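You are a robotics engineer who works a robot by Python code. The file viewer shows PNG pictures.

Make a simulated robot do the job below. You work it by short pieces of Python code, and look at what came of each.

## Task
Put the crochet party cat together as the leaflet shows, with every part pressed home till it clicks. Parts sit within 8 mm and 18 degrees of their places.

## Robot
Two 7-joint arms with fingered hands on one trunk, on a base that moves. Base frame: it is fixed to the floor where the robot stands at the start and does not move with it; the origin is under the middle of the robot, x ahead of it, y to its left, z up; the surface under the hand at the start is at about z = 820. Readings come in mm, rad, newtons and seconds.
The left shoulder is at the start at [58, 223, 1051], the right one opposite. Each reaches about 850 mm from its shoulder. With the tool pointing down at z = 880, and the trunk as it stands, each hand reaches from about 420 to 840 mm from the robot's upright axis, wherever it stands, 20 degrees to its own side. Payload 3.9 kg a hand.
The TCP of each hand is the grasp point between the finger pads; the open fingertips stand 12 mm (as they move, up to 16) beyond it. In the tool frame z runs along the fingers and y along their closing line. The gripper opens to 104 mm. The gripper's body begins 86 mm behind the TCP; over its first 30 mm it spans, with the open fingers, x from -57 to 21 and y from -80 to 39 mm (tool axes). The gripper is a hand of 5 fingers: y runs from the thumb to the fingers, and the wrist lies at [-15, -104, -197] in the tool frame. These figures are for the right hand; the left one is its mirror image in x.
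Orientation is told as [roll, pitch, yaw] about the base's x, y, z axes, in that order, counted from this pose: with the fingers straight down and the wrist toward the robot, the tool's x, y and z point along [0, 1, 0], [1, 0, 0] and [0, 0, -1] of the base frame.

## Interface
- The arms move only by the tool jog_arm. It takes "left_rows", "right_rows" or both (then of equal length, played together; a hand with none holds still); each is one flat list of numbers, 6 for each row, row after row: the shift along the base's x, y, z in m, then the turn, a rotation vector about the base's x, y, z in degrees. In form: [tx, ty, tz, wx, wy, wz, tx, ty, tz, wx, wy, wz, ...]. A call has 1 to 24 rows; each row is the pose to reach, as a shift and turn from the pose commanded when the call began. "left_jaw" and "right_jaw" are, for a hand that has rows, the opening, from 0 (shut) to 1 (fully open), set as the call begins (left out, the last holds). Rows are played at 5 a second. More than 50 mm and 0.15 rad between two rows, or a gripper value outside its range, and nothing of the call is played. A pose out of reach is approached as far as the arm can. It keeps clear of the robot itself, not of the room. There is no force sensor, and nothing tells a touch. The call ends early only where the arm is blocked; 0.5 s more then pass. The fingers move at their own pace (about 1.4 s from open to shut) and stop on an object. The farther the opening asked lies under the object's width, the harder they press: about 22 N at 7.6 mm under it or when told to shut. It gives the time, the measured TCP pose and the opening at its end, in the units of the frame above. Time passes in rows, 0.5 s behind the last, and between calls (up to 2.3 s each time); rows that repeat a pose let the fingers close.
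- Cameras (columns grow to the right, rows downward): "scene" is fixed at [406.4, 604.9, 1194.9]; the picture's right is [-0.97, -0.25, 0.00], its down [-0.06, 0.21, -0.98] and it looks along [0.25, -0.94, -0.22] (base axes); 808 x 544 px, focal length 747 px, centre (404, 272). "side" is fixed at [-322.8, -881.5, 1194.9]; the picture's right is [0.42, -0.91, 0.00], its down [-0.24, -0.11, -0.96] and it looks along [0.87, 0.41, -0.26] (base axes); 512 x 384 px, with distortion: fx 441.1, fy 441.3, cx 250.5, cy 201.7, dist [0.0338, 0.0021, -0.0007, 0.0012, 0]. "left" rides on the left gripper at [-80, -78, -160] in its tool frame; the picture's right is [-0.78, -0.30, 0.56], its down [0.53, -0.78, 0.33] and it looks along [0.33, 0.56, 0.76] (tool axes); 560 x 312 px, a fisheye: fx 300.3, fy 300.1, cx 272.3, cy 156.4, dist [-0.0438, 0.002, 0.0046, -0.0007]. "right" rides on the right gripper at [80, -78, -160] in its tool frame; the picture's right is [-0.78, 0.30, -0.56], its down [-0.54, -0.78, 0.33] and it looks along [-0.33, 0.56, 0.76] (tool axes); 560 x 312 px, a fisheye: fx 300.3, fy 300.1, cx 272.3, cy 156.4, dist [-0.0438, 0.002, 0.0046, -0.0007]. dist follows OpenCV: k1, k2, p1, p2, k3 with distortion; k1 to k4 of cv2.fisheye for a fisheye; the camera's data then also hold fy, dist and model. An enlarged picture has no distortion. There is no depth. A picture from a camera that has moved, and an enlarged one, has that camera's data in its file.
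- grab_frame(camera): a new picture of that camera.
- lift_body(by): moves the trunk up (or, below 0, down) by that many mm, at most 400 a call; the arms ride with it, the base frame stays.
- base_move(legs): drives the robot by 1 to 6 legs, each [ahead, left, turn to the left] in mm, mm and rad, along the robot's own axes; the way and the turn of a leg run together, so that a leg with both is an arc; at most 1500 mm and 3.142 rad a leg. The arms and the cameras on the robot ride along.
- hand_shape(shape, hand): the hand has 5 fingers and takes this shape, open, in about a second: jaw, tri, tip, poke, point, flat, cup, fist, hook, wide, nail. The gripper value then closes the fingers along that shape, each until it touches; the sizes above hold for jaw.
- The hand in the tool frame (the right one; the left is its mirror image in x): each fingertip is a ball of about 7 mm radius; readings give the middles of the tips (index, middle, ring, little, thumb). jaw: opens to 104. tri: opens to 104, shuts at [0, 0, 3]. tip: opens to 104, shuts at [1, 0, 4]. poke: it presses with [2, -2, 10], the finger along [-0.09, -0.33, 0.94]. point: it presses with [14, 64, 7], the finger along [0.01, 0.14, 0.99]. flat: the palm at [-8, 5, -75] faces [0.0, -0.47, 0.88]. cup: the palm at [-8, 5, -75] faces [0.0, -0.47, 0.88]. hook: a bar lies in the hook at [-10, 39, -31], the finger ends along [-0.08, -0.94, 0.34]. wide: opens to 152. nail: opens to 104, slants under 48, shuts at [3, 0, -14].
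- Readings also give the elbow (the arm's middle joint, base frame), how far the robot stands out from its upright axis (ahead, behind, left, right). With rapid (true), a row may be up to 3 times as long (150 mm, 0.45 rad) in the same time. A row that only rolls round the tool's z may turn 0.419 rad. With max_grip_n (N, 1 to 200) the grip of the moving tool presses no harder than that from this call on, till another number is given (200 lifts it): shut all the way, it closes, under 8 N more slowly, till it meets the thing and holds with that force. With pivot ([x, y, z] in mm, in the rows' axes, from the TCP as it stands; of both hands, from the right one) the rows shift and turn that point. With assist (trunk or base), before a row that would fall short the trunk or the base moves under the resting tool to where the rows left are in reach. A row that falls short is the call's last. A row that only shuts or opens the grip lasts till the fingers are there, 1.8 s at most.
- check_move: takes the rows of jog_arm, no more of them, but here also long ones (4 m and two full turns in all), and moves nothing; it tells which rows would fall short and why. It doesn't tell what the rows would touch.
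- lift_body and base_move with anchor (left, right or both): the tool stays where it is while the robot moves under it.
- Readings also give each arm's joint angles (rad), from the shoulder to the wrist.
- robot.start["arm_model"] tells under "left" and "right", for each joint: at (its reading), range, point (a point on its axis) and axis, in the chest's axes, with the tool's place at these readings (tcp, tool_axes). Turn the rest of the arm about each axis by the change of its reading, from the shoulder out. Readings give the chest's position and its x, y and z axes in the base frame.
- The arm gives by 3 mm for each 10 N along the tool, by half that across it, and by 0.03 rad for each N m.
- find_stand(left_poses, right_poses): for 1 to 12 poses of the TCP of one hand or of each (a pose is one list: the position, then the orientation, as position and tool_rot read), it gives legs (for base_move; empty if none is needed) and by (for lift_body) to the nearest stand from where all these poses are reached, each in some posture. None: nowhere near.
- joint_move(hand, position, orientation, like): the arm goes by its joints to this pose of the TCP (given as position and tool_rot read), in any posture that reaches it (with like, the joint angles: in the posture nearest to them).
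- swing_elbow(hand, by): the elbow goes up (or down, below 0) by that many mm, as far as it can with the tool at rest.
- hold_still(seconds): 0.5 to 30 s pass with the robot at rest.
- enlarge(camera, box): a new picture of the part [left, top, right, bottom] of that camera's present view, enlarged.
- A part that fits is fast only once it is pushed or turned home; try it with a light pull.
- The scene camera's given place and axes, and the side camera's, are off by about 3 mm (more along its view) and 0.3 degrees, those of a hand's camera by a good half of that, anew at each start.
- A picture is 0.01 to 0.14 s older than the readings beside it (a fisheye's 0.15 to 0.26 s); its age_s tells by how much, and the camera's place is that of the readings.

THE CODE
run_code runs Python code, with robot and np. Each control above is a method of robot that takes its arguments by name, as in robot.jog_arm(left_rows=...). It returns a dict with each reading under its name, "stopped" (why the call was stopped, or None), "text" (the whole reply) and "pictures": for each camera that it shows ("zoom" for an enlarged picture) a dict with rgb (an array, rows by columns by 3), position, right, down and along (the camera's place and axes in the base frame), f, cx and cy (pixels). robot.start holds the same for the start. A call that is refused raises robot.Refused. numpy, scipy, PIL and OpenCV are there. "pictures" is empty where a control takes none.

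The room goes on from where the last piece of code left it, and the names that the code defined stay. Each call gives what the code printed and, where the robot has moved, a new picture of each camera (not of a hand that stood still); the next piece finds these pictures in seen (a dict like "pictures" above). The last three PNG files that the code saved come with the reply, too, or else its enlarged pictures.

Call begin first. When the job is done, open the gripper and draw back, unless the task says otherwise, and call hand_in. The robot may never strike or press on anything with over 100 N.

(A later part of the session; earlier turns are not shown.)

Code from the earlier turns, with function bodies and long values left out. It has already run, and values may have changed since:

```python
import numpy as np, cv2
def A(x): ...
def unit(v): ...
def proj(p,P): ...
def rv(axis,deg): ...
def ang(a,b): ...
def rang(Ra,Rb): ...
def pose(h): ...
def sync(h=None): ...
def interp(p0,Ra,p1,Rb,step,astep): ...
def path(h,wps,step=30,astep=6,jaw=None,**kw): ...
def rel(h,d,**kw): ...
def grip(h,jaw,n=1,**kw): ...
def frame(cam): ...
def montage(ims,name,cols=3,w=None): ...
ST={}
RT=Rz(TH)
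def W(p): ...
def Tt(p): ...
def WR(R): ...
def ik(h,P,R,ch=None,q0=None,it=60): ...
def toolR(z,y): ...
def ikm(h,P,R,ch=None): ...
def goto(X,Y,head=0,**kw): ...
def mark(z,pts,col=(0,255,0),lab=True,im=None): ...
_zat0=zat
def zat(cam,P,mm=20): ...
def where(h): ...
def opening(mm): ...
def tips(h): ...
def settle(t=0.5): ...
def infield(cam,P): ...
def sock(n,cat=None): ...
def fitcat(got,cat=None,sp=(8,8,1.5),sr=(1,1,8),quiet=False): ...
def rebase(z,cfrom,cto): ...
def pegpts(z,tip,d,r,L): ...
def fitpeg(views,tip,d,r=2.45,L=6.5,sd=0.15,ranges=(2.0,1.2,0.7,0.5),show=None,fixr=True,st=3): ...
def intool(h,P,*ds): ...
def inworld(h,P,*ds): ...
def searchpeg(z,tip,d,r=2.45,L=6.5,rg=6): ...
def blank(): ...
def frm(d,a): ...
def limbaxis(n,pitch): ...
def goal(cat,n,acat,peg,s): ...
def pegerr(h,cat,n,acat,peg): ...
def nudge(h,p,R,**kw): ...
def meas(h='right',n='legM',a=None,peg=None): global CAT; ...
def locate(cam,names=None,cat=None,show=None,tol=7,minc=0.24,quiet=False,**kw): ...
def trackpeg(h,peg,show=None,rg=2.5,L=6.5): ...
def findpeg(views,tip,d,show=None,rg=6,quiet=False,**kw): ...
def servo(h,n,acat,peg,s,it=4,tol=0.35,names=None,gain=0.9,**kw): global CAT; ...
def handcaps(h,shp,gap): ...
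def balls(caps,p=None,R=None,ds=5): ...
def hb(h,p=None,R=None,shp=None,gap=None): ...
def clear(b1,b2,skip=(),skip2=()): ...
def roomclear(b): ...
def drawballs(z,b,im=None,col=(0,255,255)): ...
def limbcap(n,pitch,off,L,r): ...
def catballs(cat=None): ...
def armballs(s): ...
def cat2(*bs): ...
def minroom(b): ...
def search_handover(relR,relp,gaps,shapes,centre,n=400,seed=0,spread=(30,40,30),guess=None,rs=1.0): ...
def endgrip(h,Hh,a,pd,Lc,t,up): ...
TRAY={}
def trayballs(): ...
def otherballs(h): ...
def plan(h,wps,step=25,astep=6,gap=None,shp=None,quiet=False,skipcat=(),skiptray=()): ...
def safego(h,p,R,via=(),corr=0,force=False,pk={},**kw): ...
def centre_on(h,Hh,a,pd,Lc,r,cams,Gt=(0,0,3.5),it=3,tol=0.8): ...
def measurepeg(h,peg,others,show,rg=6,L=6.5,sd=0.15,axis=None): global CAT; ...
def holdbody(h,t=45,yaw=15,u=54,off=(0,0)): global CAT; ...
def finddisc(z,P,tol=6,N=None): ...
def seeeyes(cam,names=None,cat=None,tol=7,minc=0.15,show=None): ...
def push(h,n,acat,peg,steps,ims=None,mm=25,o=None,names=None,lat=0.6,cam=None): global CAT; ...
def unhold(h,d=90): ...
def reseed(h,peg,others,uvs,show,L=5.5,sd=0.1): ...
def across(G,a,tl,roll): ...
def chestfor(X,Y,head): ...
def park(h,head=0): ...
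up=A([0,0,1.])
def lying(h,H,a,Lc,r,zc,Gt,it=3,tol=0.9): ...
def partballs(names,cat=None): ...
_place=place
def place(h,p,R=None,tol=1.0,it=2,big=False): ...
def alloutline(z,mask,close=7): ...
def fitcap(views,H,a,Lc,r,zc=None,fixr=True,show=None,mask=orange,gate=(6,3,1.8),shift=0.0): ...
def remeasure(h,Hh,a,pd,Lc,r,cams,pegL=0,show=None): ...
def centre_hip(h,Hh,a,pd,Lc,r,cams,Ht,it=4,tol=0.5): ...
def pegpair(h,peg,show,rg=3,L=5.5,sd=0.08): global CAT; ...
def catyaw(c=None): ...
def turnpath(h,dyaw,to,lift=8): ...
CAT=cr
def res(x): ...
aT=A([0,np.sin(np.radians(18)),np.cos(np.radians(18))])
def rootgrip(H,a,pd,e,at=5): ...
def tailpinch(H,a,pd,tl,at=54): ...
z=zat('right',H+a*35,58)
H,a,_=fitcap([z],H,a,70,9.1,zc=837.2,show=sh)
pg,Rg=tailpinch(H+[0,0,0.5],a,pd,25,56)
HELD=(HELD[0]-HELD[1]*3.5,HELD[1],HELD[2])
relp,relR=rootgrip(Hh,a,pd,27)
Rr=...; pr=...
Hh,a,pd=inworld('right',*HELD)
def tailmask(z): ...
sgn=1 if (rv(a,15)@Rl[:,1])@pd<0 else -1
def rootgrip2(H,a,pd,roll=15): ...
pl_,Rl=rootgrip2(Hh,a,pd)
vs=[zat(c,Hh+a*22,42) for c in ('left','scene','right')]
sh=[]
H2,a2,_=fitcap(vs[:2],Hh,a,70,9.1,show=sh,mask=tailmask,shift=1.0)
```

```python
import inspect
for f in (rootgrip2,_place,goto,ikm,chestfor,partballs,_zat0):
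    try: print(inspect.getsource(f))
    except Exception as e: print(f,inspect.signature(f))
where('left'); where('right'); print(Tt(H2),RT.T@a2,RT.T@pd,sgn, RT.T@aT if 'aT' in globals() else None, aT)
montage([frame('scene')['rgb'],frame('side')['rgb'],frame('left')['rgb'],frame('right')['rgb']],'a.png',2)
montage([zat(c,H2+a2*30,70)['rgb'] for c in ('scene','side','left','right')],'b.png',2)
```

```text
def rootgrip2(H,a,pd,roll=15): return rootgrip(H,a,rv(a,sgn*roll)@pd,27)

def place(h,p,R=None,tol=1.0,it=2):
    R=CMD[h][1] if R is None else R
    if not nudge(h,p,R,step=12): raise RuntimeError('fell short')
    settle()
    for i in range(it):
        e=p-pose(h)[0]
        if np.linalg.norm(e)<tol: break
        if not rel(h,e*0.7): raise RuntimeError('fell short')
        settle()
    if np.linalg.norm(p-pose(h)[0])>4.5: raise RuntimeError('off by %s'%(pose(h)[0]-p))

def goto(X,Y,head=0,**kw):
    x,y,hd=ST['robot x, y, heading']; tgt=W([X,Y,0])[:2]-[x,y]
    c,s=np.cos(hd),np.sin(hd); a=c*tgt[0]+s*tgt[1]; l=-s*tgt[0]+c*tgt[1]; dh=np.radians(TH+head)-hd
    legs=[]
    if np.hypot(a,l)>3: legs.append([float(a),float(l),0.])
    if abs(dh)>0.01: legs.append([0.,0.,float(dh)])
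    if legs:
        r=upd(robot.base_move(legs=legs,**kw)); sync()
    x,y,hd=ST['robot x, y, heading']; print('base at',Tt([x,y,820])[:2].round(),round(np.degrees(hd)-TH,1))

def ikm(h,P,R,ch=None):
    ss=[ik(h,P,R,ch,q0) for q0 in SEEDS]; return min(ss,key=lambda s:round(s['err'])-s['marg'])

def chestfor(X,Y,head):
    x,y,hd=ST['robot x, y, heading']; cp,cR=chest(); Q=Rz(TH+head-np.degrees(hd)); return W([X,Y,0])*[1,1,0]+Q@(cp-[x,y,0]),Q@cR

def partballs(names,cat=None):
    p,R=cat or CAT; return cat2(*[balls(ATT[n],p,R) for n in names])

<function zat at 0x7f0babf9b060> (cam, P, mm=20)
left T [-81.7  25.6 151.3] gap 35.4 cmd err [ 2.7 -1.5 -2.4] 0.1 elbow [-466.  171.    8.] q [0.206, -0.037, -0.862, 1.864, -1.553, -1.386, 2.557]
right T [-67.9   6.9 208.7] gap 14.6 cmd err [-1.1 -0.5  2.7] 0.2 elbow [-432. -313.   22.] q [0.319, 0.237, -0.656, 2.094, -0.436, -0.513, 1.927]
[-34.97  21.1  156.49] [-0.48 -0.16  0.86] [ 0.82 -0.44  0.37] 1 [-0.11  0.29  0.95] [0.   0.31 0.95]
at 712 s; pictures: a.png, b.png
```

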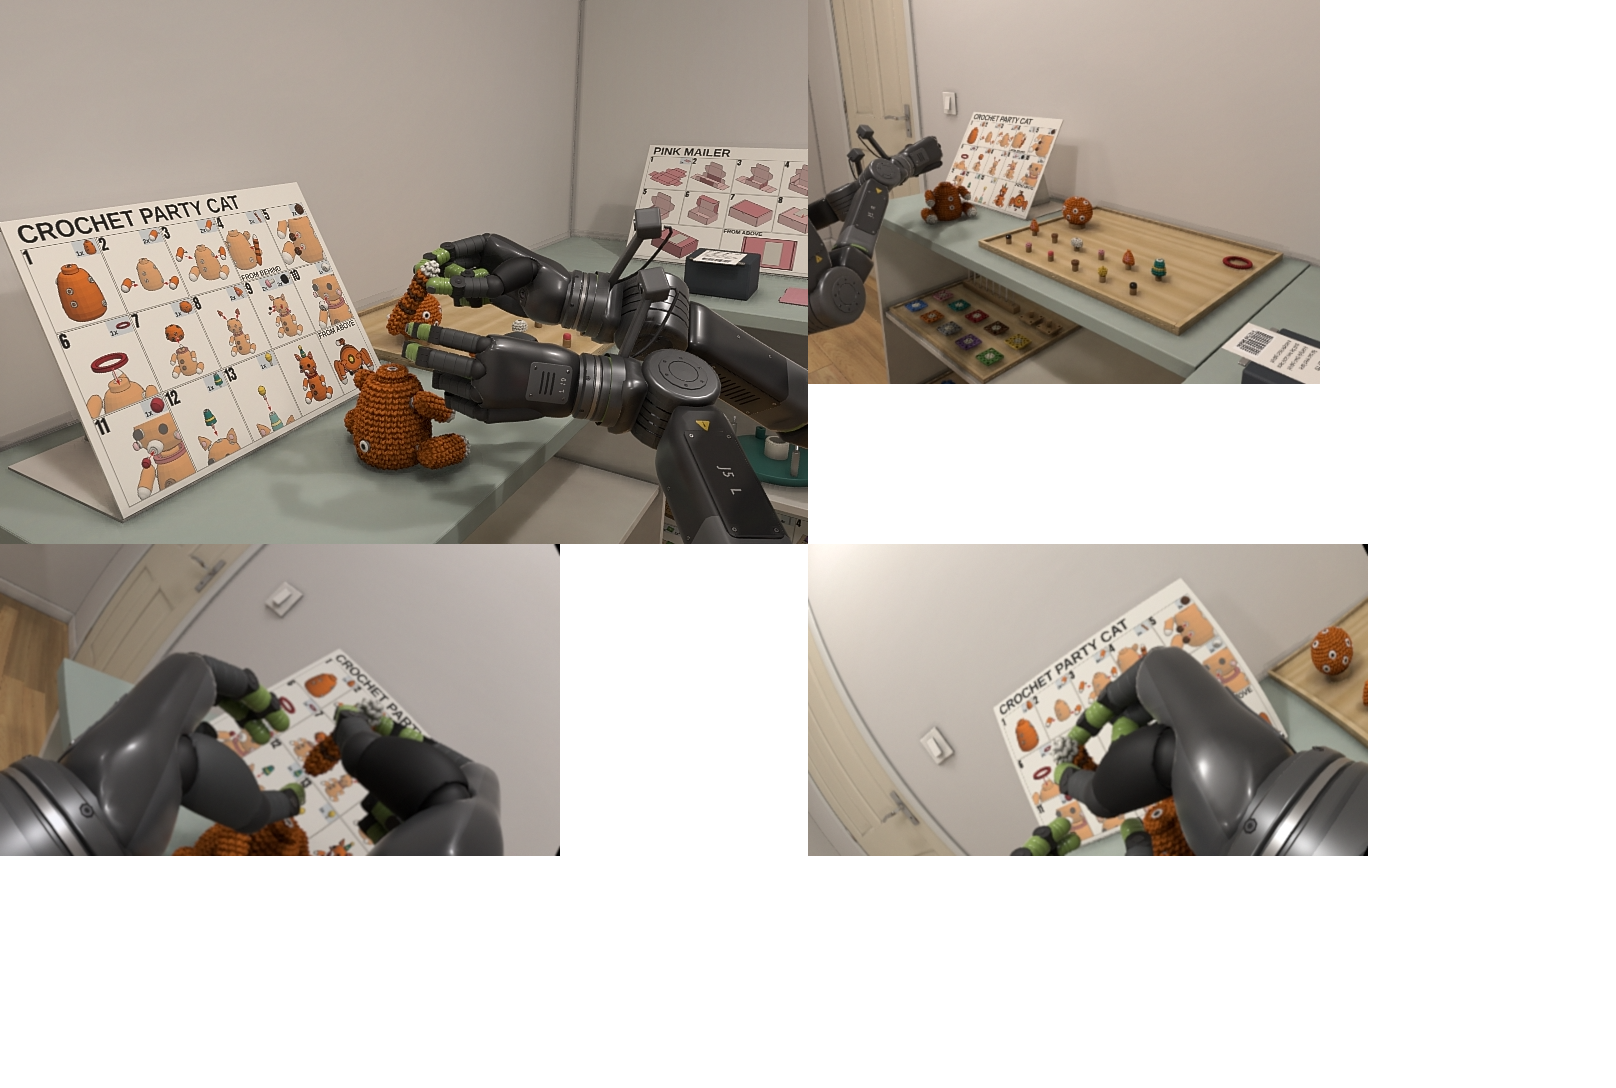

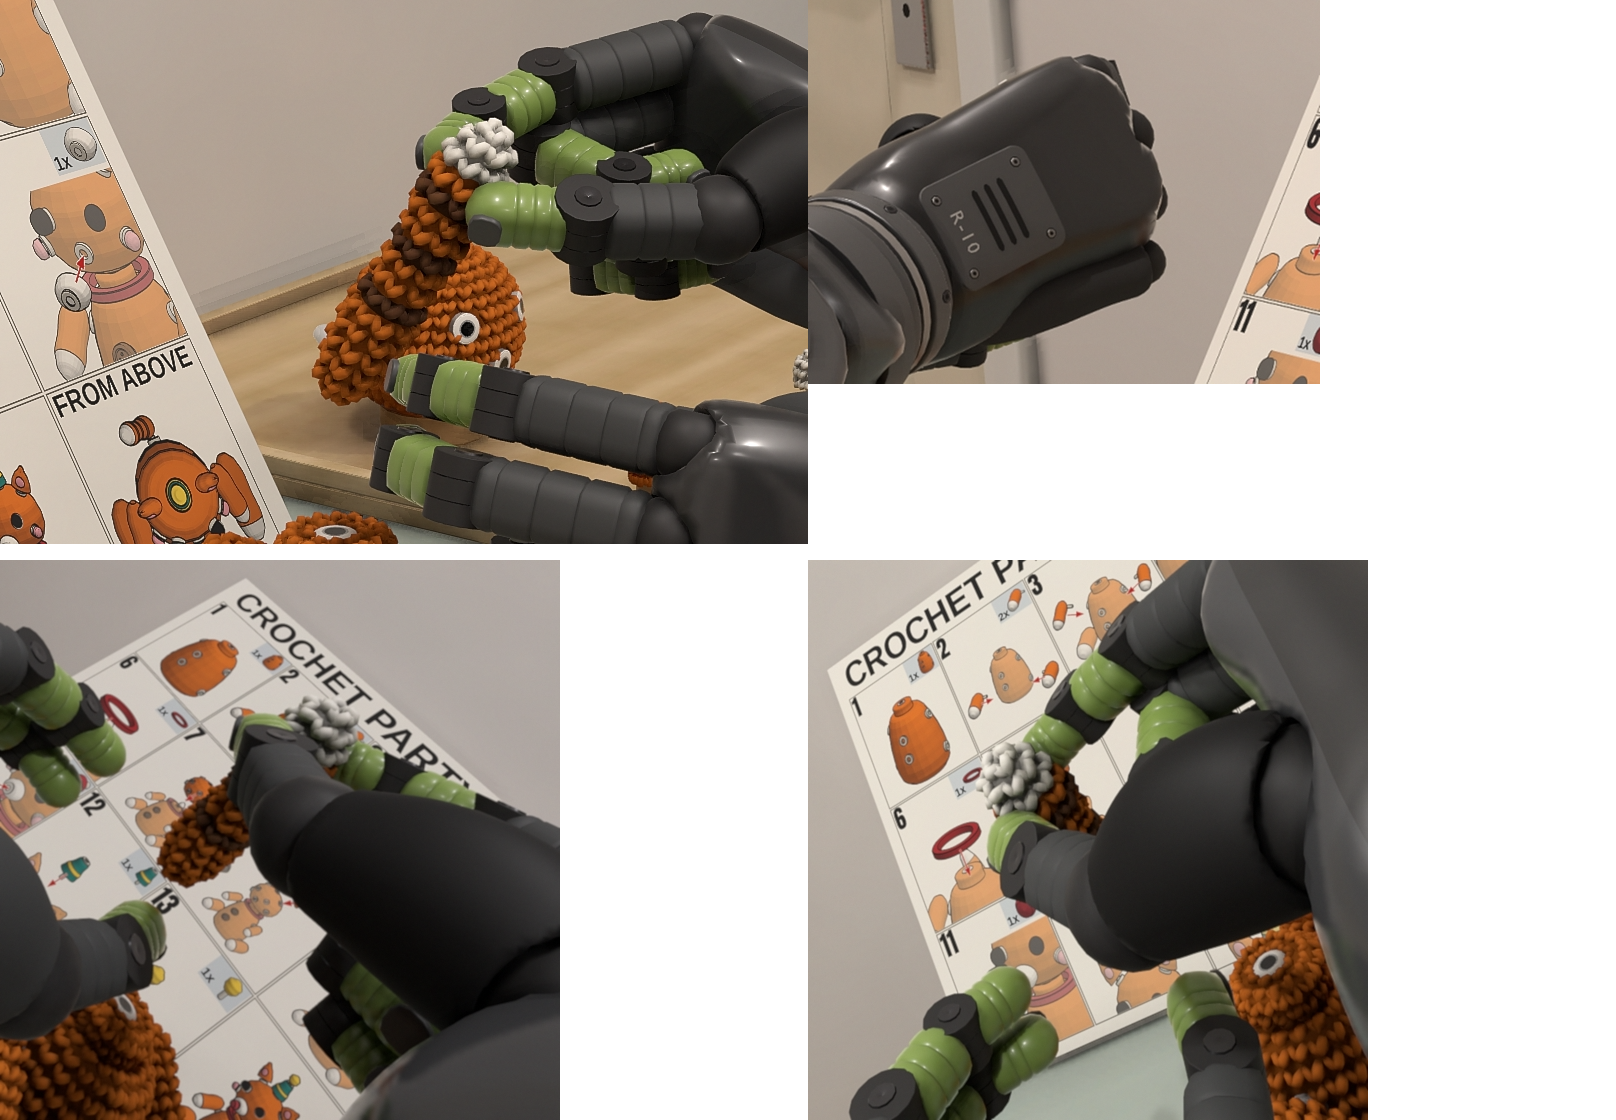

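```python
def rg3(H,a,pd,roll,e): return rootgrip(H,a,rv(a,sgn*roll)@pd,e)
ob=otherballs('left')
for roll in (0,5,8,15):
    for e in (20,27):
        p,R=rg3(H2,a2,pd,roll,e); s=ik('left',p,R); b=hb('left',p,R,'tri',35); ab=armballs(s)
        print(roll,e,'hand',clear(b,ob),'arm',clear(ab,ob),'cat',clear(b,catballs()),'err %.1f marg %.2f'%(s['err'],s['marg']))
# final pose check for insertion
for roll in (0,5,8,15):
    for e in (20,27):
        p,R=rg3(H2,a2,pd,roll,e); pg=(R.T@(H2-a2*2+pd*17.5-p),R.T@pd,R.T@a2)
        p2,R2=goal(CAT,'tail',aT,pg,-8.5); s=ikm('left',p2,R2); b=hb('left',p2,R2,'tri',15)
        print(roll,e,Tt(p2).round(),'room',roomclear(b)['table'],'arm',roomclear(armballs(s))['table'],'cat',clear(b,catballs()),'err %.1f marg %.2f'%(s['err'],s['marg']),s['q'],Tt(s['elbow']).round())
```

```text
0 20 hand (28.4, 'th', 'f3') arm (47.4, 'fore', 'fore') cat (41.2, 'f3', 'armP') err 0.0 marg 0.39
0 27 hand (21.9, 'cam', 'cam') arm (31.7, 'fore', 'fore') cat (45.9, 'f3', 'armP') err 0.0 marg 0.45
5 20 hand (22.0, 'cam', 'wrist') arm (32.0, 'fore', 'fore') cat (37.6, 'f3', 'armP') err 0.0 marg 0.34
5 27 hand (12.4, 'cam', 'cam') arm (15.3, 'fore', 'fore') cat (42.5, 'f3', 'armP') err 0.0 marg 0.42
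8 20 hand (14.1, 'cam', 'wrist') arm (23.1, 'fore', 'fore') cat (35.5, 'f3', 'armP') err 0.0 marg 0.32
8 27 hand (7.3, 'cam', 'cam') arm (5.6, 'fore', 'fore') cat (40.5, 'f3', 'armP') err 0.0 marg 0.39
15 20 hand (-4.4, 'cam', 'wrist') arm (3.9, 'fore', 'fore') cat (31.0, 'f3', 'armP') err 0.0 marg 0.26
15 27 hand (-7.5, 'wrist', 'fore') arm (-15.7, 'fore', 'fore') cat (36.2, 'f3', 'armP') err 0.0 marg 0.34
0 20 [-11.  58.  35.] room (6.1, 'f3') arm (4.5, 'fore') cat (3.1, 'f0t', 'body') err 0.0 marg 1.06 [ 1.02  0.77 -1.51  1.34  0.36  0.52  1.86] [-320.  413.  187.]
0 27 [-11.  57.  35.] room (12.6, 'f3') arm (26.6, 'fore') cat (2.2, 'f0t', 'body') err 0.0 marg 0.99 [ 1.09  0.81 -1.57  1.44  0.43  0.37  1.75] [-319.  423.  206.]
5 20 [-11.  58.  35.] room (4.7, 'f3') arm (-0.5, 'fore') cat (4.4, 'f0t', 'body') err 0.0 marg 1.11 [ 0.95  0.78 -1.43  1.4   0.49  0.44  1.72] [-333.  418.  176.]
5 27 [-11.  58.  35.] room (11.1, 'f3') arm (21.8, 'fore') cat (3.5, 'f0t', 'body') err 0.0 marg 1.01 [ 1.    0.82 -1.47  1.5   0.59  0.28  1.58] [-333.  427.  190.]
8 20 [-11.  58.  34.] room (3.1, 'wrist') arm (-3.4, 'fore') cat (5.0, 'tht', 'body') err 0.0 marg 1.07 [ 0.89  0.79 -1.37  1.44  0.56  0.39  1.63] [-342.  419.  167.]
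8 27 [-11.  58.  35.] room (10.1, 'f3') arm (19.1, 'fore') cat (4.2, 'f0t', 'body') err 0.0 marg 0.97 [ 0.92  0.82 -1.37  1.54  0.67  0.23  1.46] [-344.  428.  177.]
15 20 [-12.  58.  34.] room (-1.5, 'wrist') arm (-9.7, 'fore') cat (3.3, 'tht', 'body') err 0.0 marg 0.99 [ 0.71  0.77 -1.15  1.52  0.71  0.28  1.4 ] [-368.  415.  136.]
15 27 [-12.  58.  35.] room (8.0, 'f3') arm (13.1, 'fore') cat (3.3, 'tht', 'body') err 0.0 marg 0.90 [ 0.67  0.78 -1.07  1.61  0.91  0.1   1.11] [-376.  419.  134.]
at 712 s; pictures: none, as the robot has not moved
```

```python
p,R=rg3(H2,a2,pd,0,27)
safego('left',p-R[:,2]*22,R,via=[(p-R[:,2]*42,R)],step=15)
ims=[]
vs=[zat(c,H2+a2*30,60) for c in ('left','scene')]
H3,a3,_=fitcap(vs,H2,a2,70,9.1,show=ims,mask=tailmask,shift=1.5)
print(RT.T@(H3-H2),ang(a3,a2)); print('root in tool',intool('left',H3+a3*5,a3))
where('left'); where('right')
ims.append(zat('right',H2+a2*20,50)['rgb'])
montage(ims,'a.png',3,w=640)
```

```text
left plan: err 0.0 margin 0.42 q6 -1.09 {'hand': (18.8, 'fore', 'fore')} elbow [-471.  209.    6.]
[-3.47  0.82  1.24] 2.7084917285685703
root in tool (array([-2.03, -1.06, 21.78]), array([-0.91, -0.01, -0.41]))
left T [-60.8  29.6 161.9] gap 35.4 cmd err [ 0.7  1.1 -0.4] 0.2 elbow [-455.  226.   12.] q [0.244, 0.129, -0.829, 1.998, -1.311, -1.183, 2.402]
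right T [-67.8   7.2 208.6] gap 14.7 cmd err [-1.1 -0.2  2.6] 0.2 elbow [-433. -308.   24.] q [0.318, 0.236, -0.656, 2.093, -0.438, -0.511, 1.929]
at 714 s; pictures: scene, left, side, a.png
```

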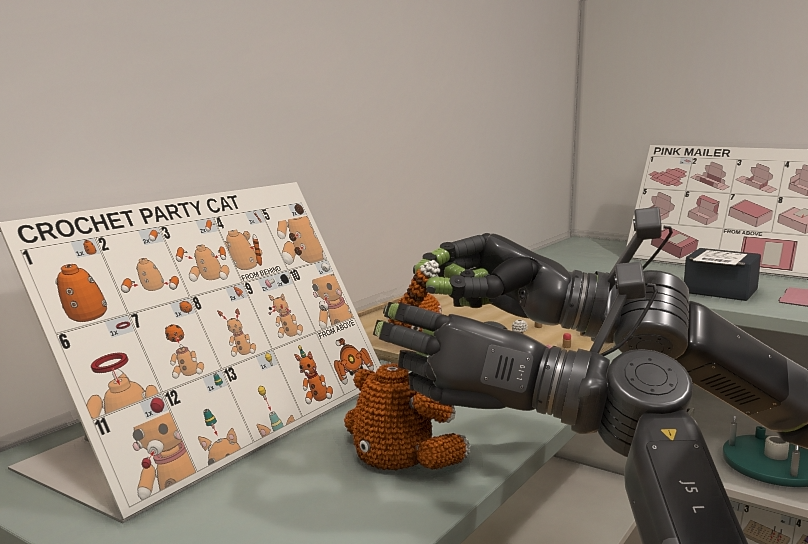

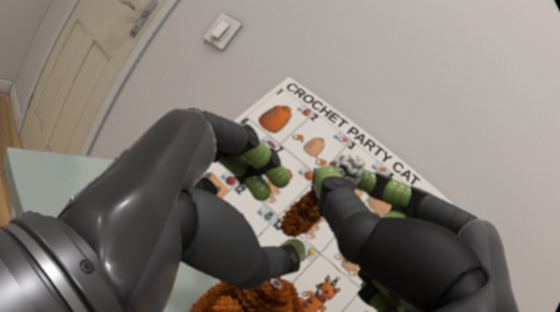

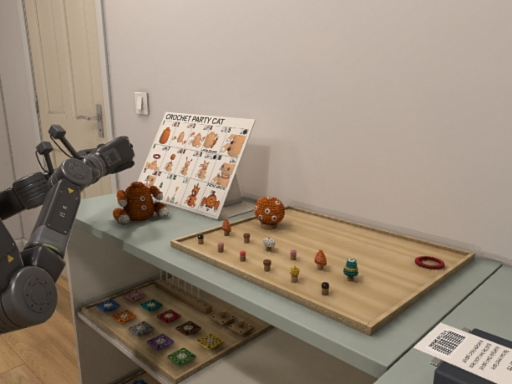

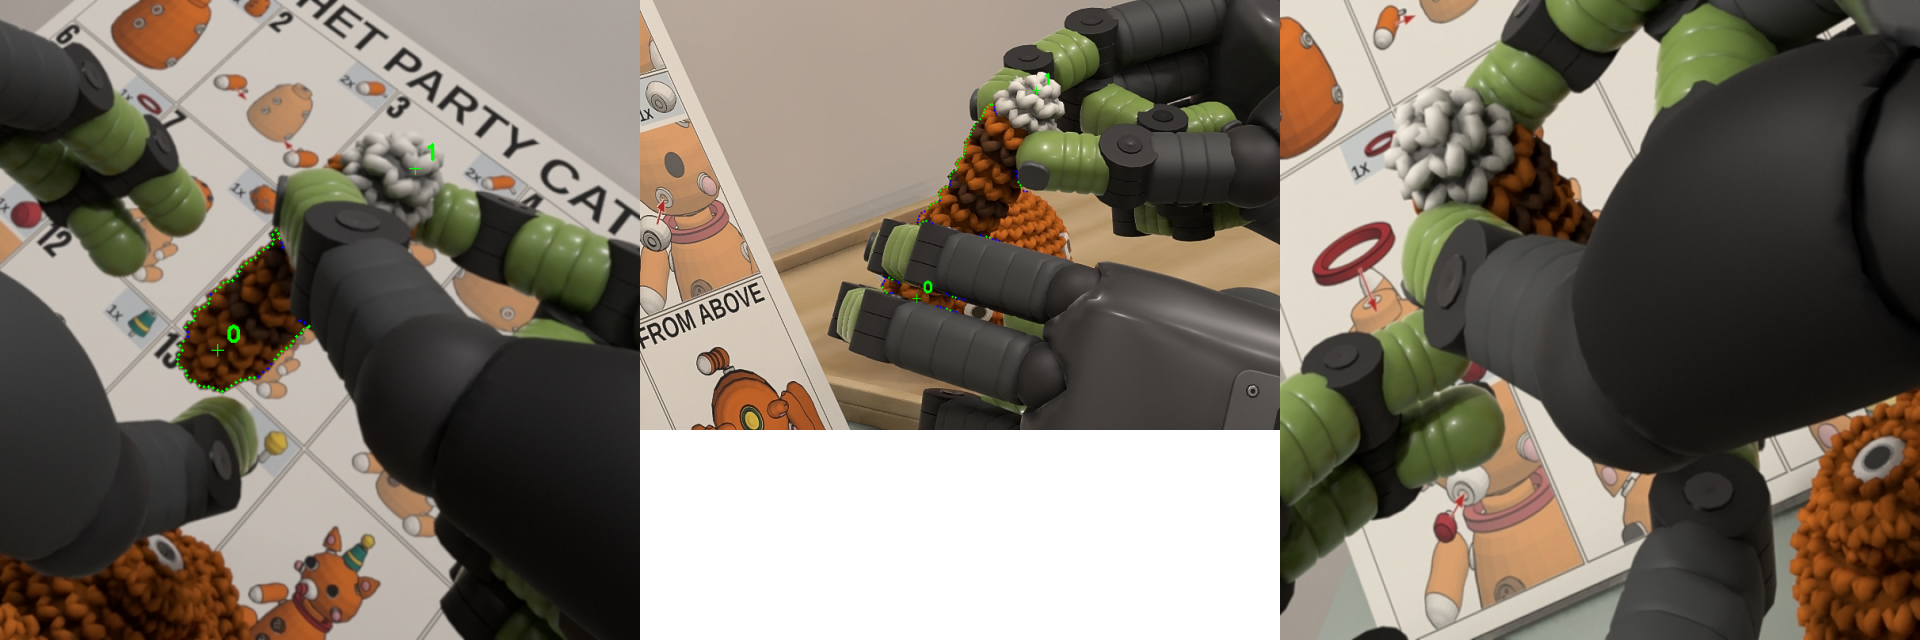

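```python
ims=[]
H4,a4,_=fitcap([zat('left',H2+a2*30,60)],H2,a2,70,9.1,mask=tailmask)
print(RT.T@(H4-H2),ang(a4,a2)); print('root in tool',intool('left',H4+a4*5,a4))
Hm=(H4+H3)/2; am=unit(a2+a4+a3); pd=unit(pd-am*(pd@am))
p,R=rg3(Hm,am,pd,0,27); p=p+R[:,2]*0.7
print(RT.T@(p-pose('left')[0]),rang(R,pose('left')[1]))
plan('left',[(p,R)])
place('left',p,R)
H4,a4,_=fitcap([zat('left',Hm+am*30,60)],Hm,am,70,9.1,mask=tailmask,show=ims)
print(RT.T@(H4-Hm),ang(a4,am)); print('root in tool',intool('left',H4+a4*5,a4))
ims+=[zat('scene',Hm+am*15,45)['rgb'],zat('right',Hm+am*15,45)['rgb']]
montage(ims,'a.png',3,w=640)
```

```text
[-3.22  0.95  1.13] 2.306619512647517
root in tool (array([-1.74, -1.08, 21.74]), array([-0.89, -0.04, -0.46]))
[17.47 -7.6   0.27] 1.1389297223819217
left plan: err 0.0 margin 0.46 q6 -1.12 {'hand': (19.1, 'cam', 'cam')} elbow [-449.  206.   10.]
[-2.46 -1.81  1.06] 1.7229326298798844
root in tool (array([-1.79, -0.55,  2.95]), array([-0.88, -0.03, -0.47]))
at 718 s; pictures: scene, left, side, a.png
```

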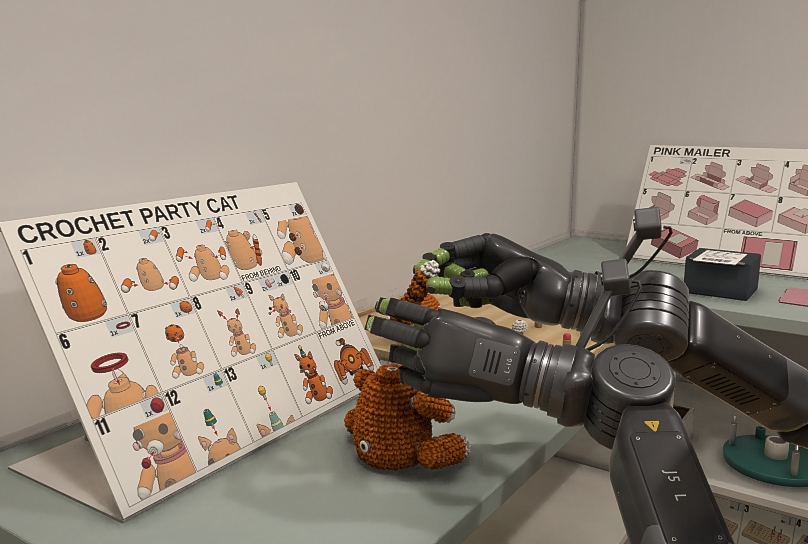

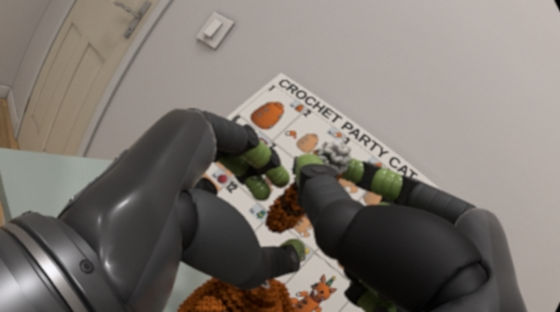

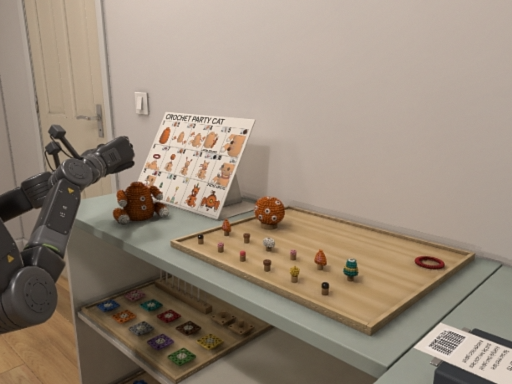

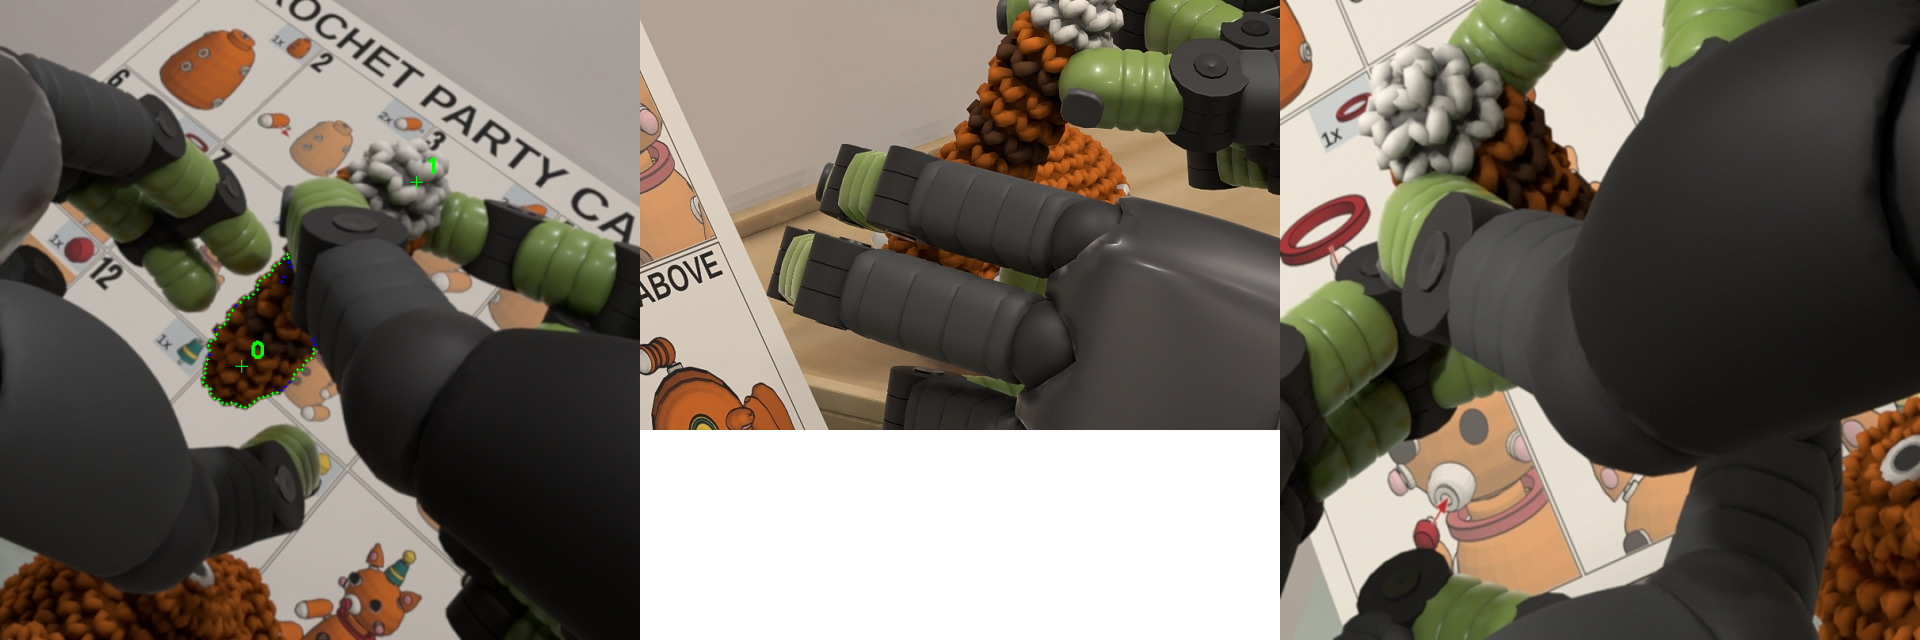

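```python
z=zat('scene',Hm+am*15,45)
im=drawballs(z,hb('left'))
im=drawballs(z,balls([(H4,H4+a4*70,9.1,'t')]),im,(255,0,0))
im=mark(z,proj(z,[H4,H4-a4*2+pd*17.5,Hm-am*2+pd*17.5,H2-a2*2+pd*17.5]+list(tips('left')[[0,1,4]])),im=im)
z2=zat('left',Hm+am*15,45)
im2=drawballs(z2,hb('left')); im2=mark(z2,proj(z2,[H4,H4-a4*2+pd*17.5]+list(tips('left')[[0,1,4]])),im=im2)
montage([im,im2],'a.png',2)
print(ST['left_fingertips'])
```

```text
[[-8.4, 24.8, 4.4], [9.1, 24.7, 4.0], [25.7, -7.2, -54.6], [35.8, -8.2, -61.5], [0.4, -25.7, 2.5]]
at 718 s; pictures: a.png
```

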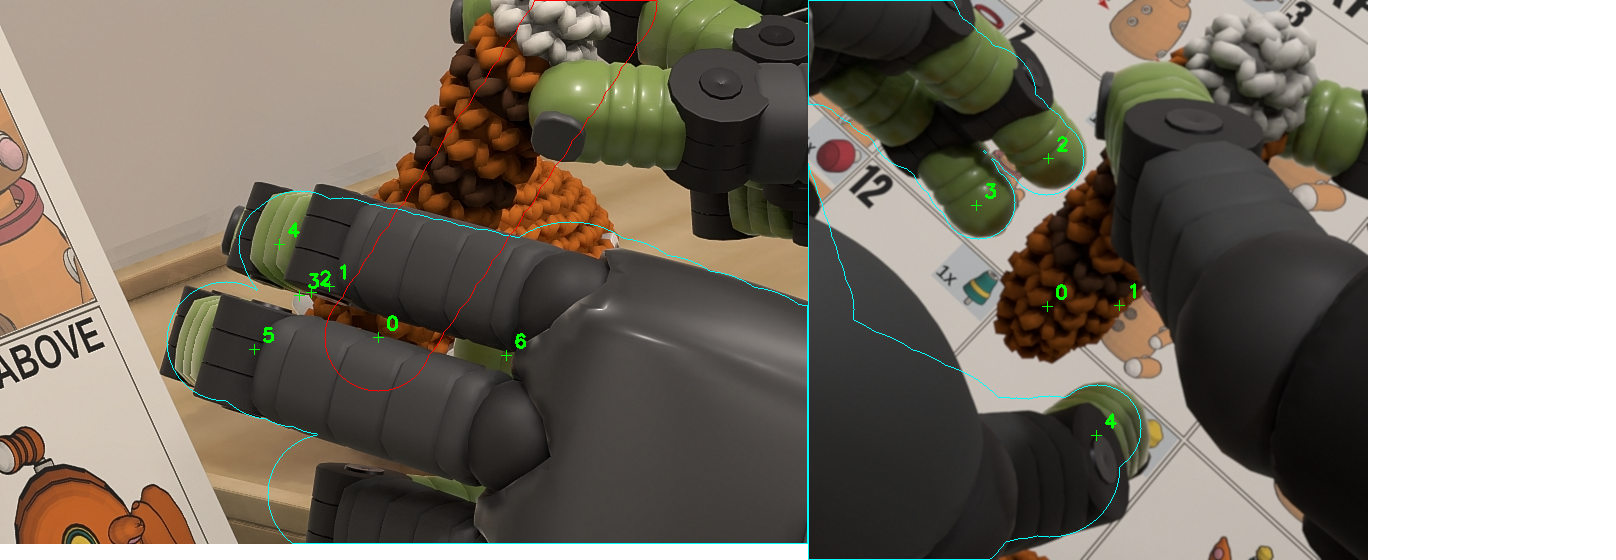

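```python
v=unit(H4-z2['position']); tp=H4-a4*2+pd*17.5
for t in (0,2,4,6): print(t,proj(z,tp+v*t).round(), intool('left',H4+v*t+a4*5)[0])
H5=H4+v*4.0
c,=intool('left',H5+a4*5); e=c-A([0,0,3.0]); print(e)
rel('left',pose('left')[1]@e); settle()
ims=[]
H6,a6,_=fitcap([zat('left',H5+a4*30,60)],H5,a4,70,9.1,mask=tailmask,show=ims); print(intool('left',H6+a6*5,a6))
grip('left',0.0,n=4,max_grip_n=8); settle(); where('left'); where('right')
ims+=[zat('left',H5+a4*30,60)['rgb'],zat('scene',Hm+am*15,45)['rgb']]
montage(ims,'a.png',3,w=640)
```

```text
0 [329. 286.] [-1.79 -0.55  2.95]
2 [319. 289.] [-0.94  0.2   4.6 ]
4 [308. 291.] [-0.1   0.96  6.25]
6 [298. 293.] [0.74 1.71 7.9 ]
[-0.1   0.96  3.25]
(array([-1.27, -1.17, -0.13]), array([-0.87, -0.04, -0.5 ]))
left T [-42.3  21.4 161.8] gap 11.1 cmd err [0.2 0.1 0.1] 0.3 elbow [-437.  218.   12.] q [0.288, 0.099, -0.815, 1.934, -1.299, -1.164, 2.393]
right T [-67.8   7.2 208.6] gap 14.6 cmd err [-1.1 -0.2  2.6] 0.2 elbow [-433. -308.   24.] q [0.318, 0.237, -0.656, 2.093, -0.436, -0.511, 1.929]
at 721 s; pictures: scene, left, side, a.png
```

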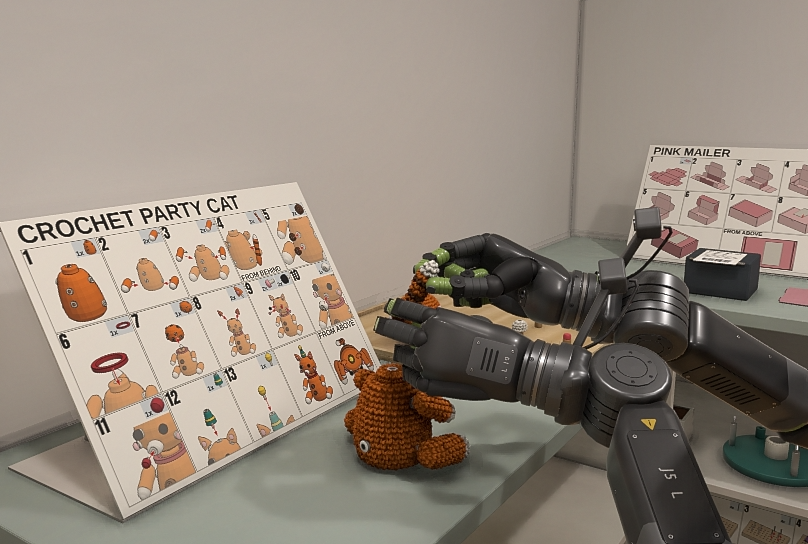

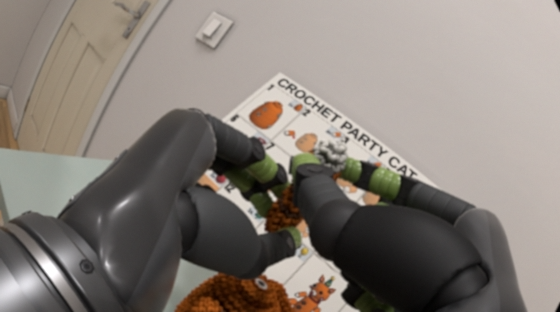

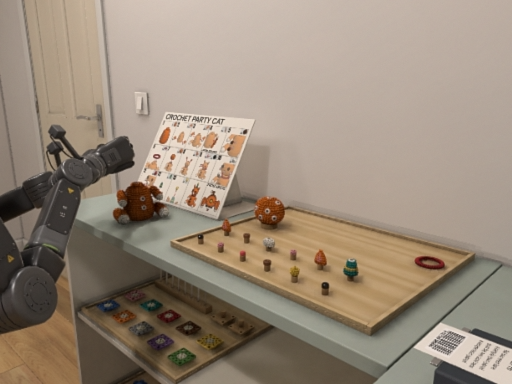

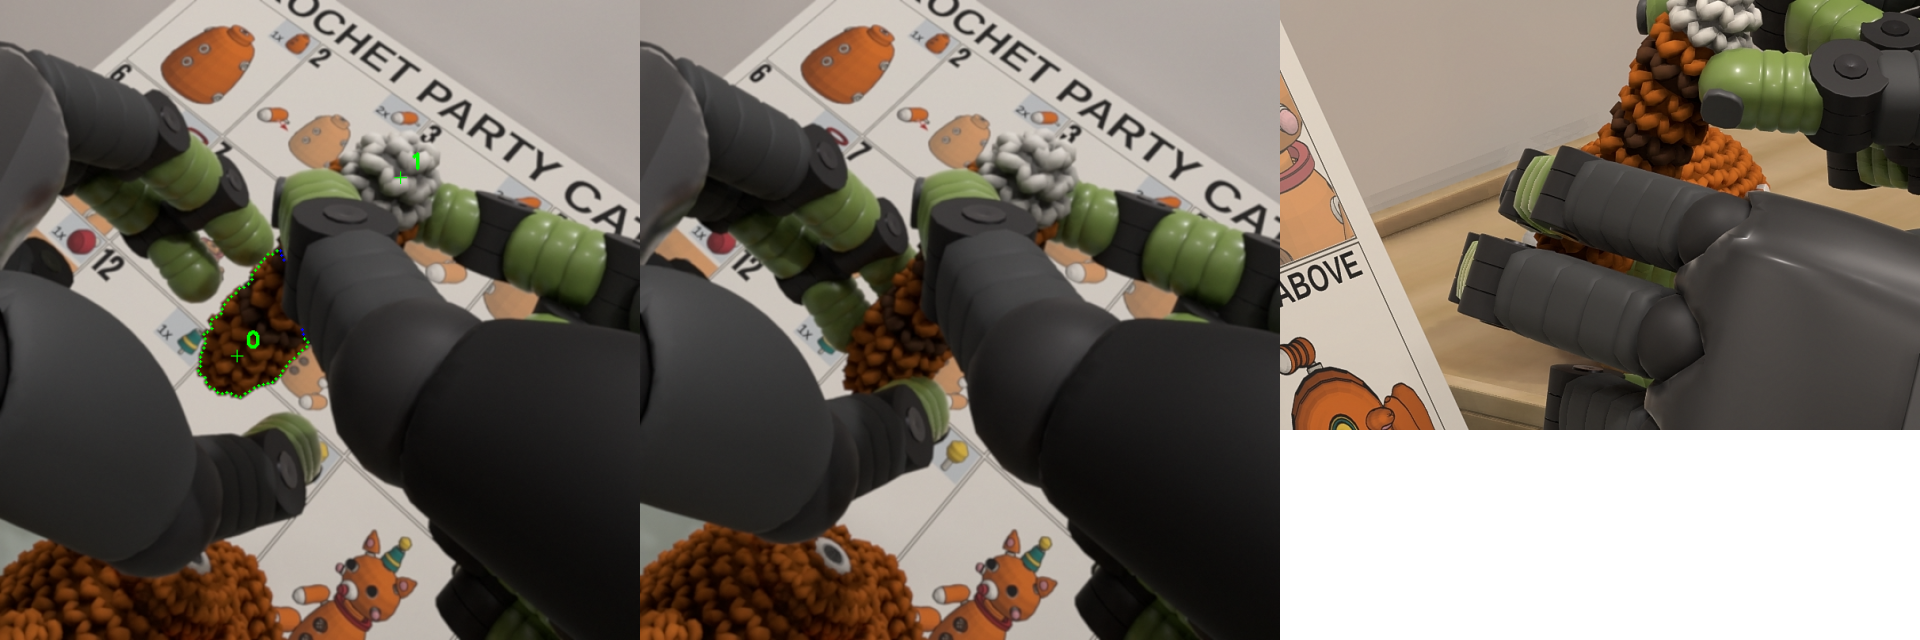

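```python
print(ST['left_fingertips']); print(ST['right_fingertips'])
z=zat('left',pose('left')[0],28); z3=zat('right',pose('left')[0],40); z4=zat('scene',pose('left')[0],30)
montage([mark(z,proj(z,tips('left')[[0,1,4]])),mark(z3,proj(z3,tips('left')[[0,1,4]])),mark(z4,proj(z4,tips('left')[[0,1,4]]))],'a.png',3,w=640)
```

```text
[[-8.9, 12.2, 4.6], [8.7, 9.7, 4.2], [25.3, -6.5, -64.3], [37.4, -5.7, -69.8], [0.7, -18.0, 2.1]]
[[0.0, 12.5, 4.4], [-8.2, -1.1, -58.3], [-24.9, -3.8, -65.1], [-37.2, -4.9, -70.2], [0.1, -14.0, 1.6]]
at 721 s; pictures: a.png
```

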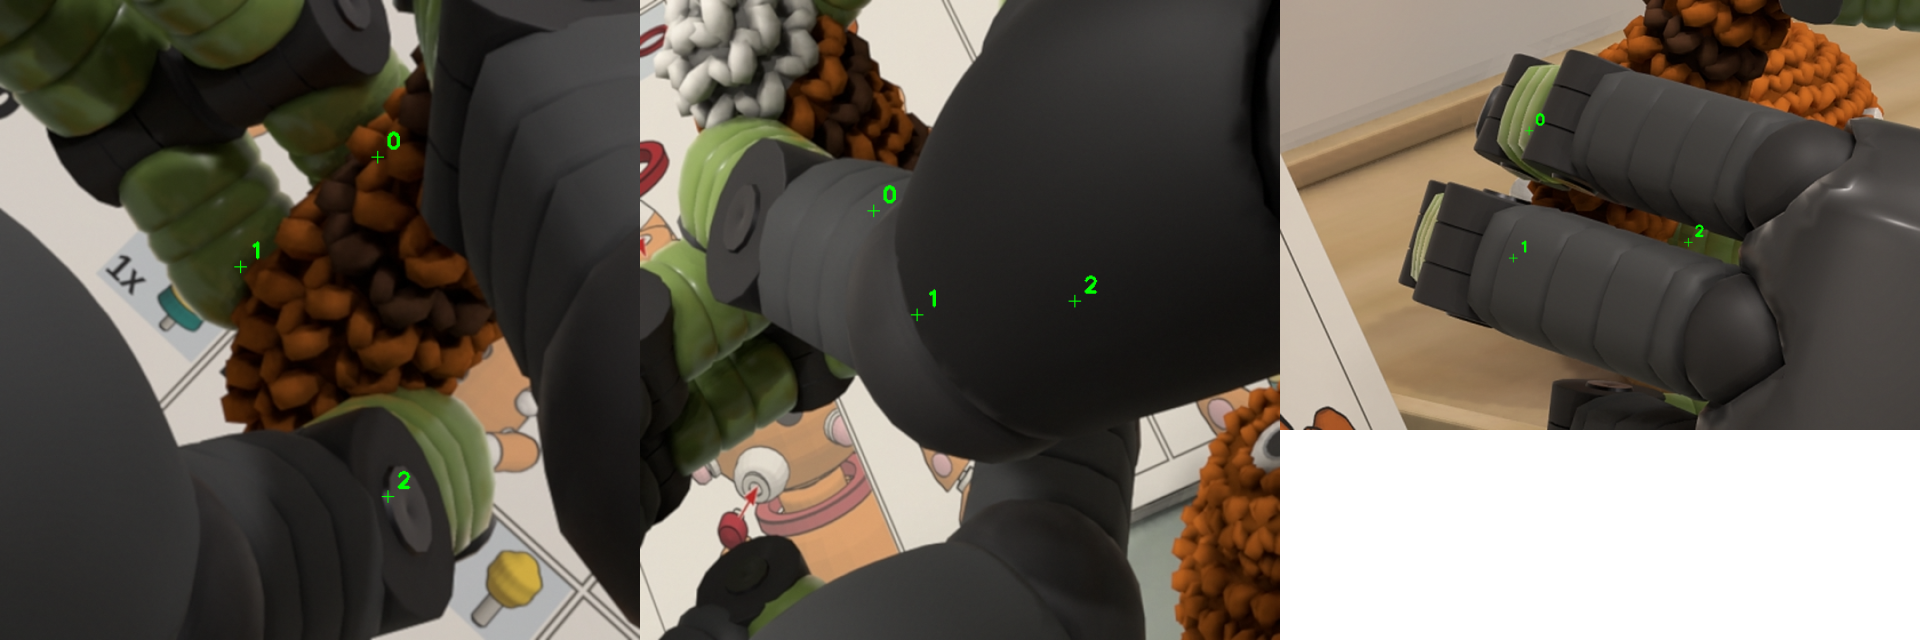

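```python
grip('left',0.0,n=2,max_grip_n=13); 
grip('right',opening(45),n=4); settle()
print(ST['left_fingertips'])
p,R=pose('right'); sync('right')
wp=[(p-R[:,2]*25+W([0,-5,10])-W([0,0,0]),R),(p-R[:,2]*30+W([0,-90,15])-W([0,0,0]),R)]
tb=balls([(H5,H5+a4*70,9.1,'tail')])
print([clear(hb('right',pp,RR),tb)[0] for pp,RR in interp(p,R,wp[0][0],R,5,5)+interp(wp[0][0],R,wp[1][0],R,10,5)], RT.T@R)
plan('right',wp)
```

```text
[[-8.1, 10.6, 3.7], [7.6, 10.7, 4.2], [25.1, -3.7, -65.9], [36.1, -5.1, -71.0], [0.3, -16.7, 3.4]]
[11.4, 11.2, 11.5, 12.0, 13.1, 14.9, 17.2, 22.0, 28.6, 36.2, 44.5, 53.3, 62.3, 71.5, 80.9, 90.3] [[-0.3   0.82  0.5 ]
 [ 0.23 -0.44  0.87]
 [ 0.93  0.37 -0.06]]
right plan: err 0.0 margin 0.26 q6 -0.43 {'hand': (22.4, 'th', 'th')} elbow [-490. -359.   25.]
at 725 s; pictures: scene, right, side
```

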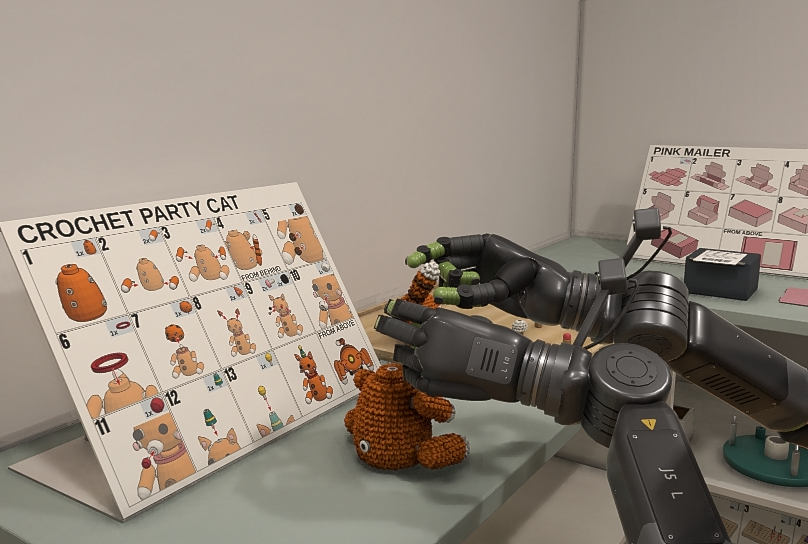

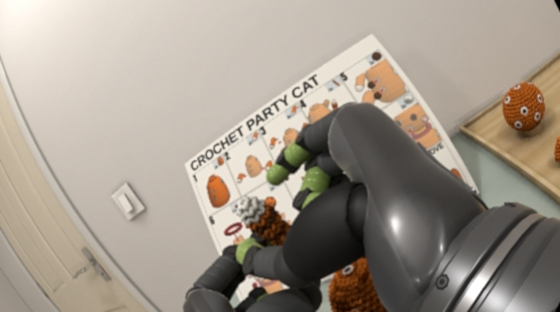

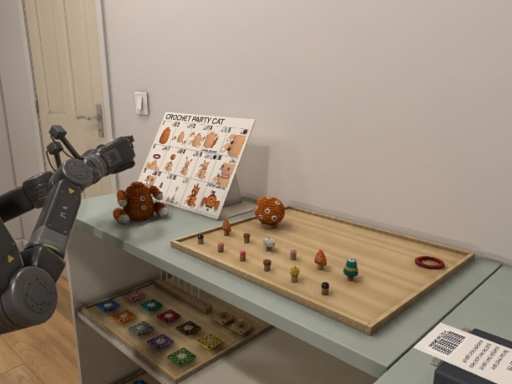

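```python
dT=lambda *v: RT@A(v)
wp=[(p-R[:,2]*22+dT(0,-5,18),R),(p-R[:,2]*30+dT(0,-90,20),R)]
path('right',wp,step=15); settle(); where('right'); where('left'); print(ST['left_fingertips'])
G=pose('left')[0]
montage([zat(c,G+a4*25,60)['rgb'] for c in ('left','scene','right')],'a.png',3,w=640)
```

```text
right T [ -78.4 -109.7  228.9] gap 44.9 cmd err [ 3.2 -0.1  0.6] 0.1 elbow [-460. -426.   64.] q [0.25, 0.606, -0.459, 2.257, -0.202, -0.438, 2.03]
left T [-42.5  20.2 162.5] gap 11.4 cmd err [-0.  -1.   0.8] 0.3 elbow [-437.  218.   16.] q [0.288, 0.099, -0.815, 1.934, -1.299, -1.164, 2.395]
[[-9.6, 10.7, 4.9], [9.1, 10.9, 4.0], [25.1, -3.7, -65.9], [36.1, -5.1, -71.0], [-1.1, -16.0, 3.0]]
at 729 s; pictures: scene, right, side, a.png
```

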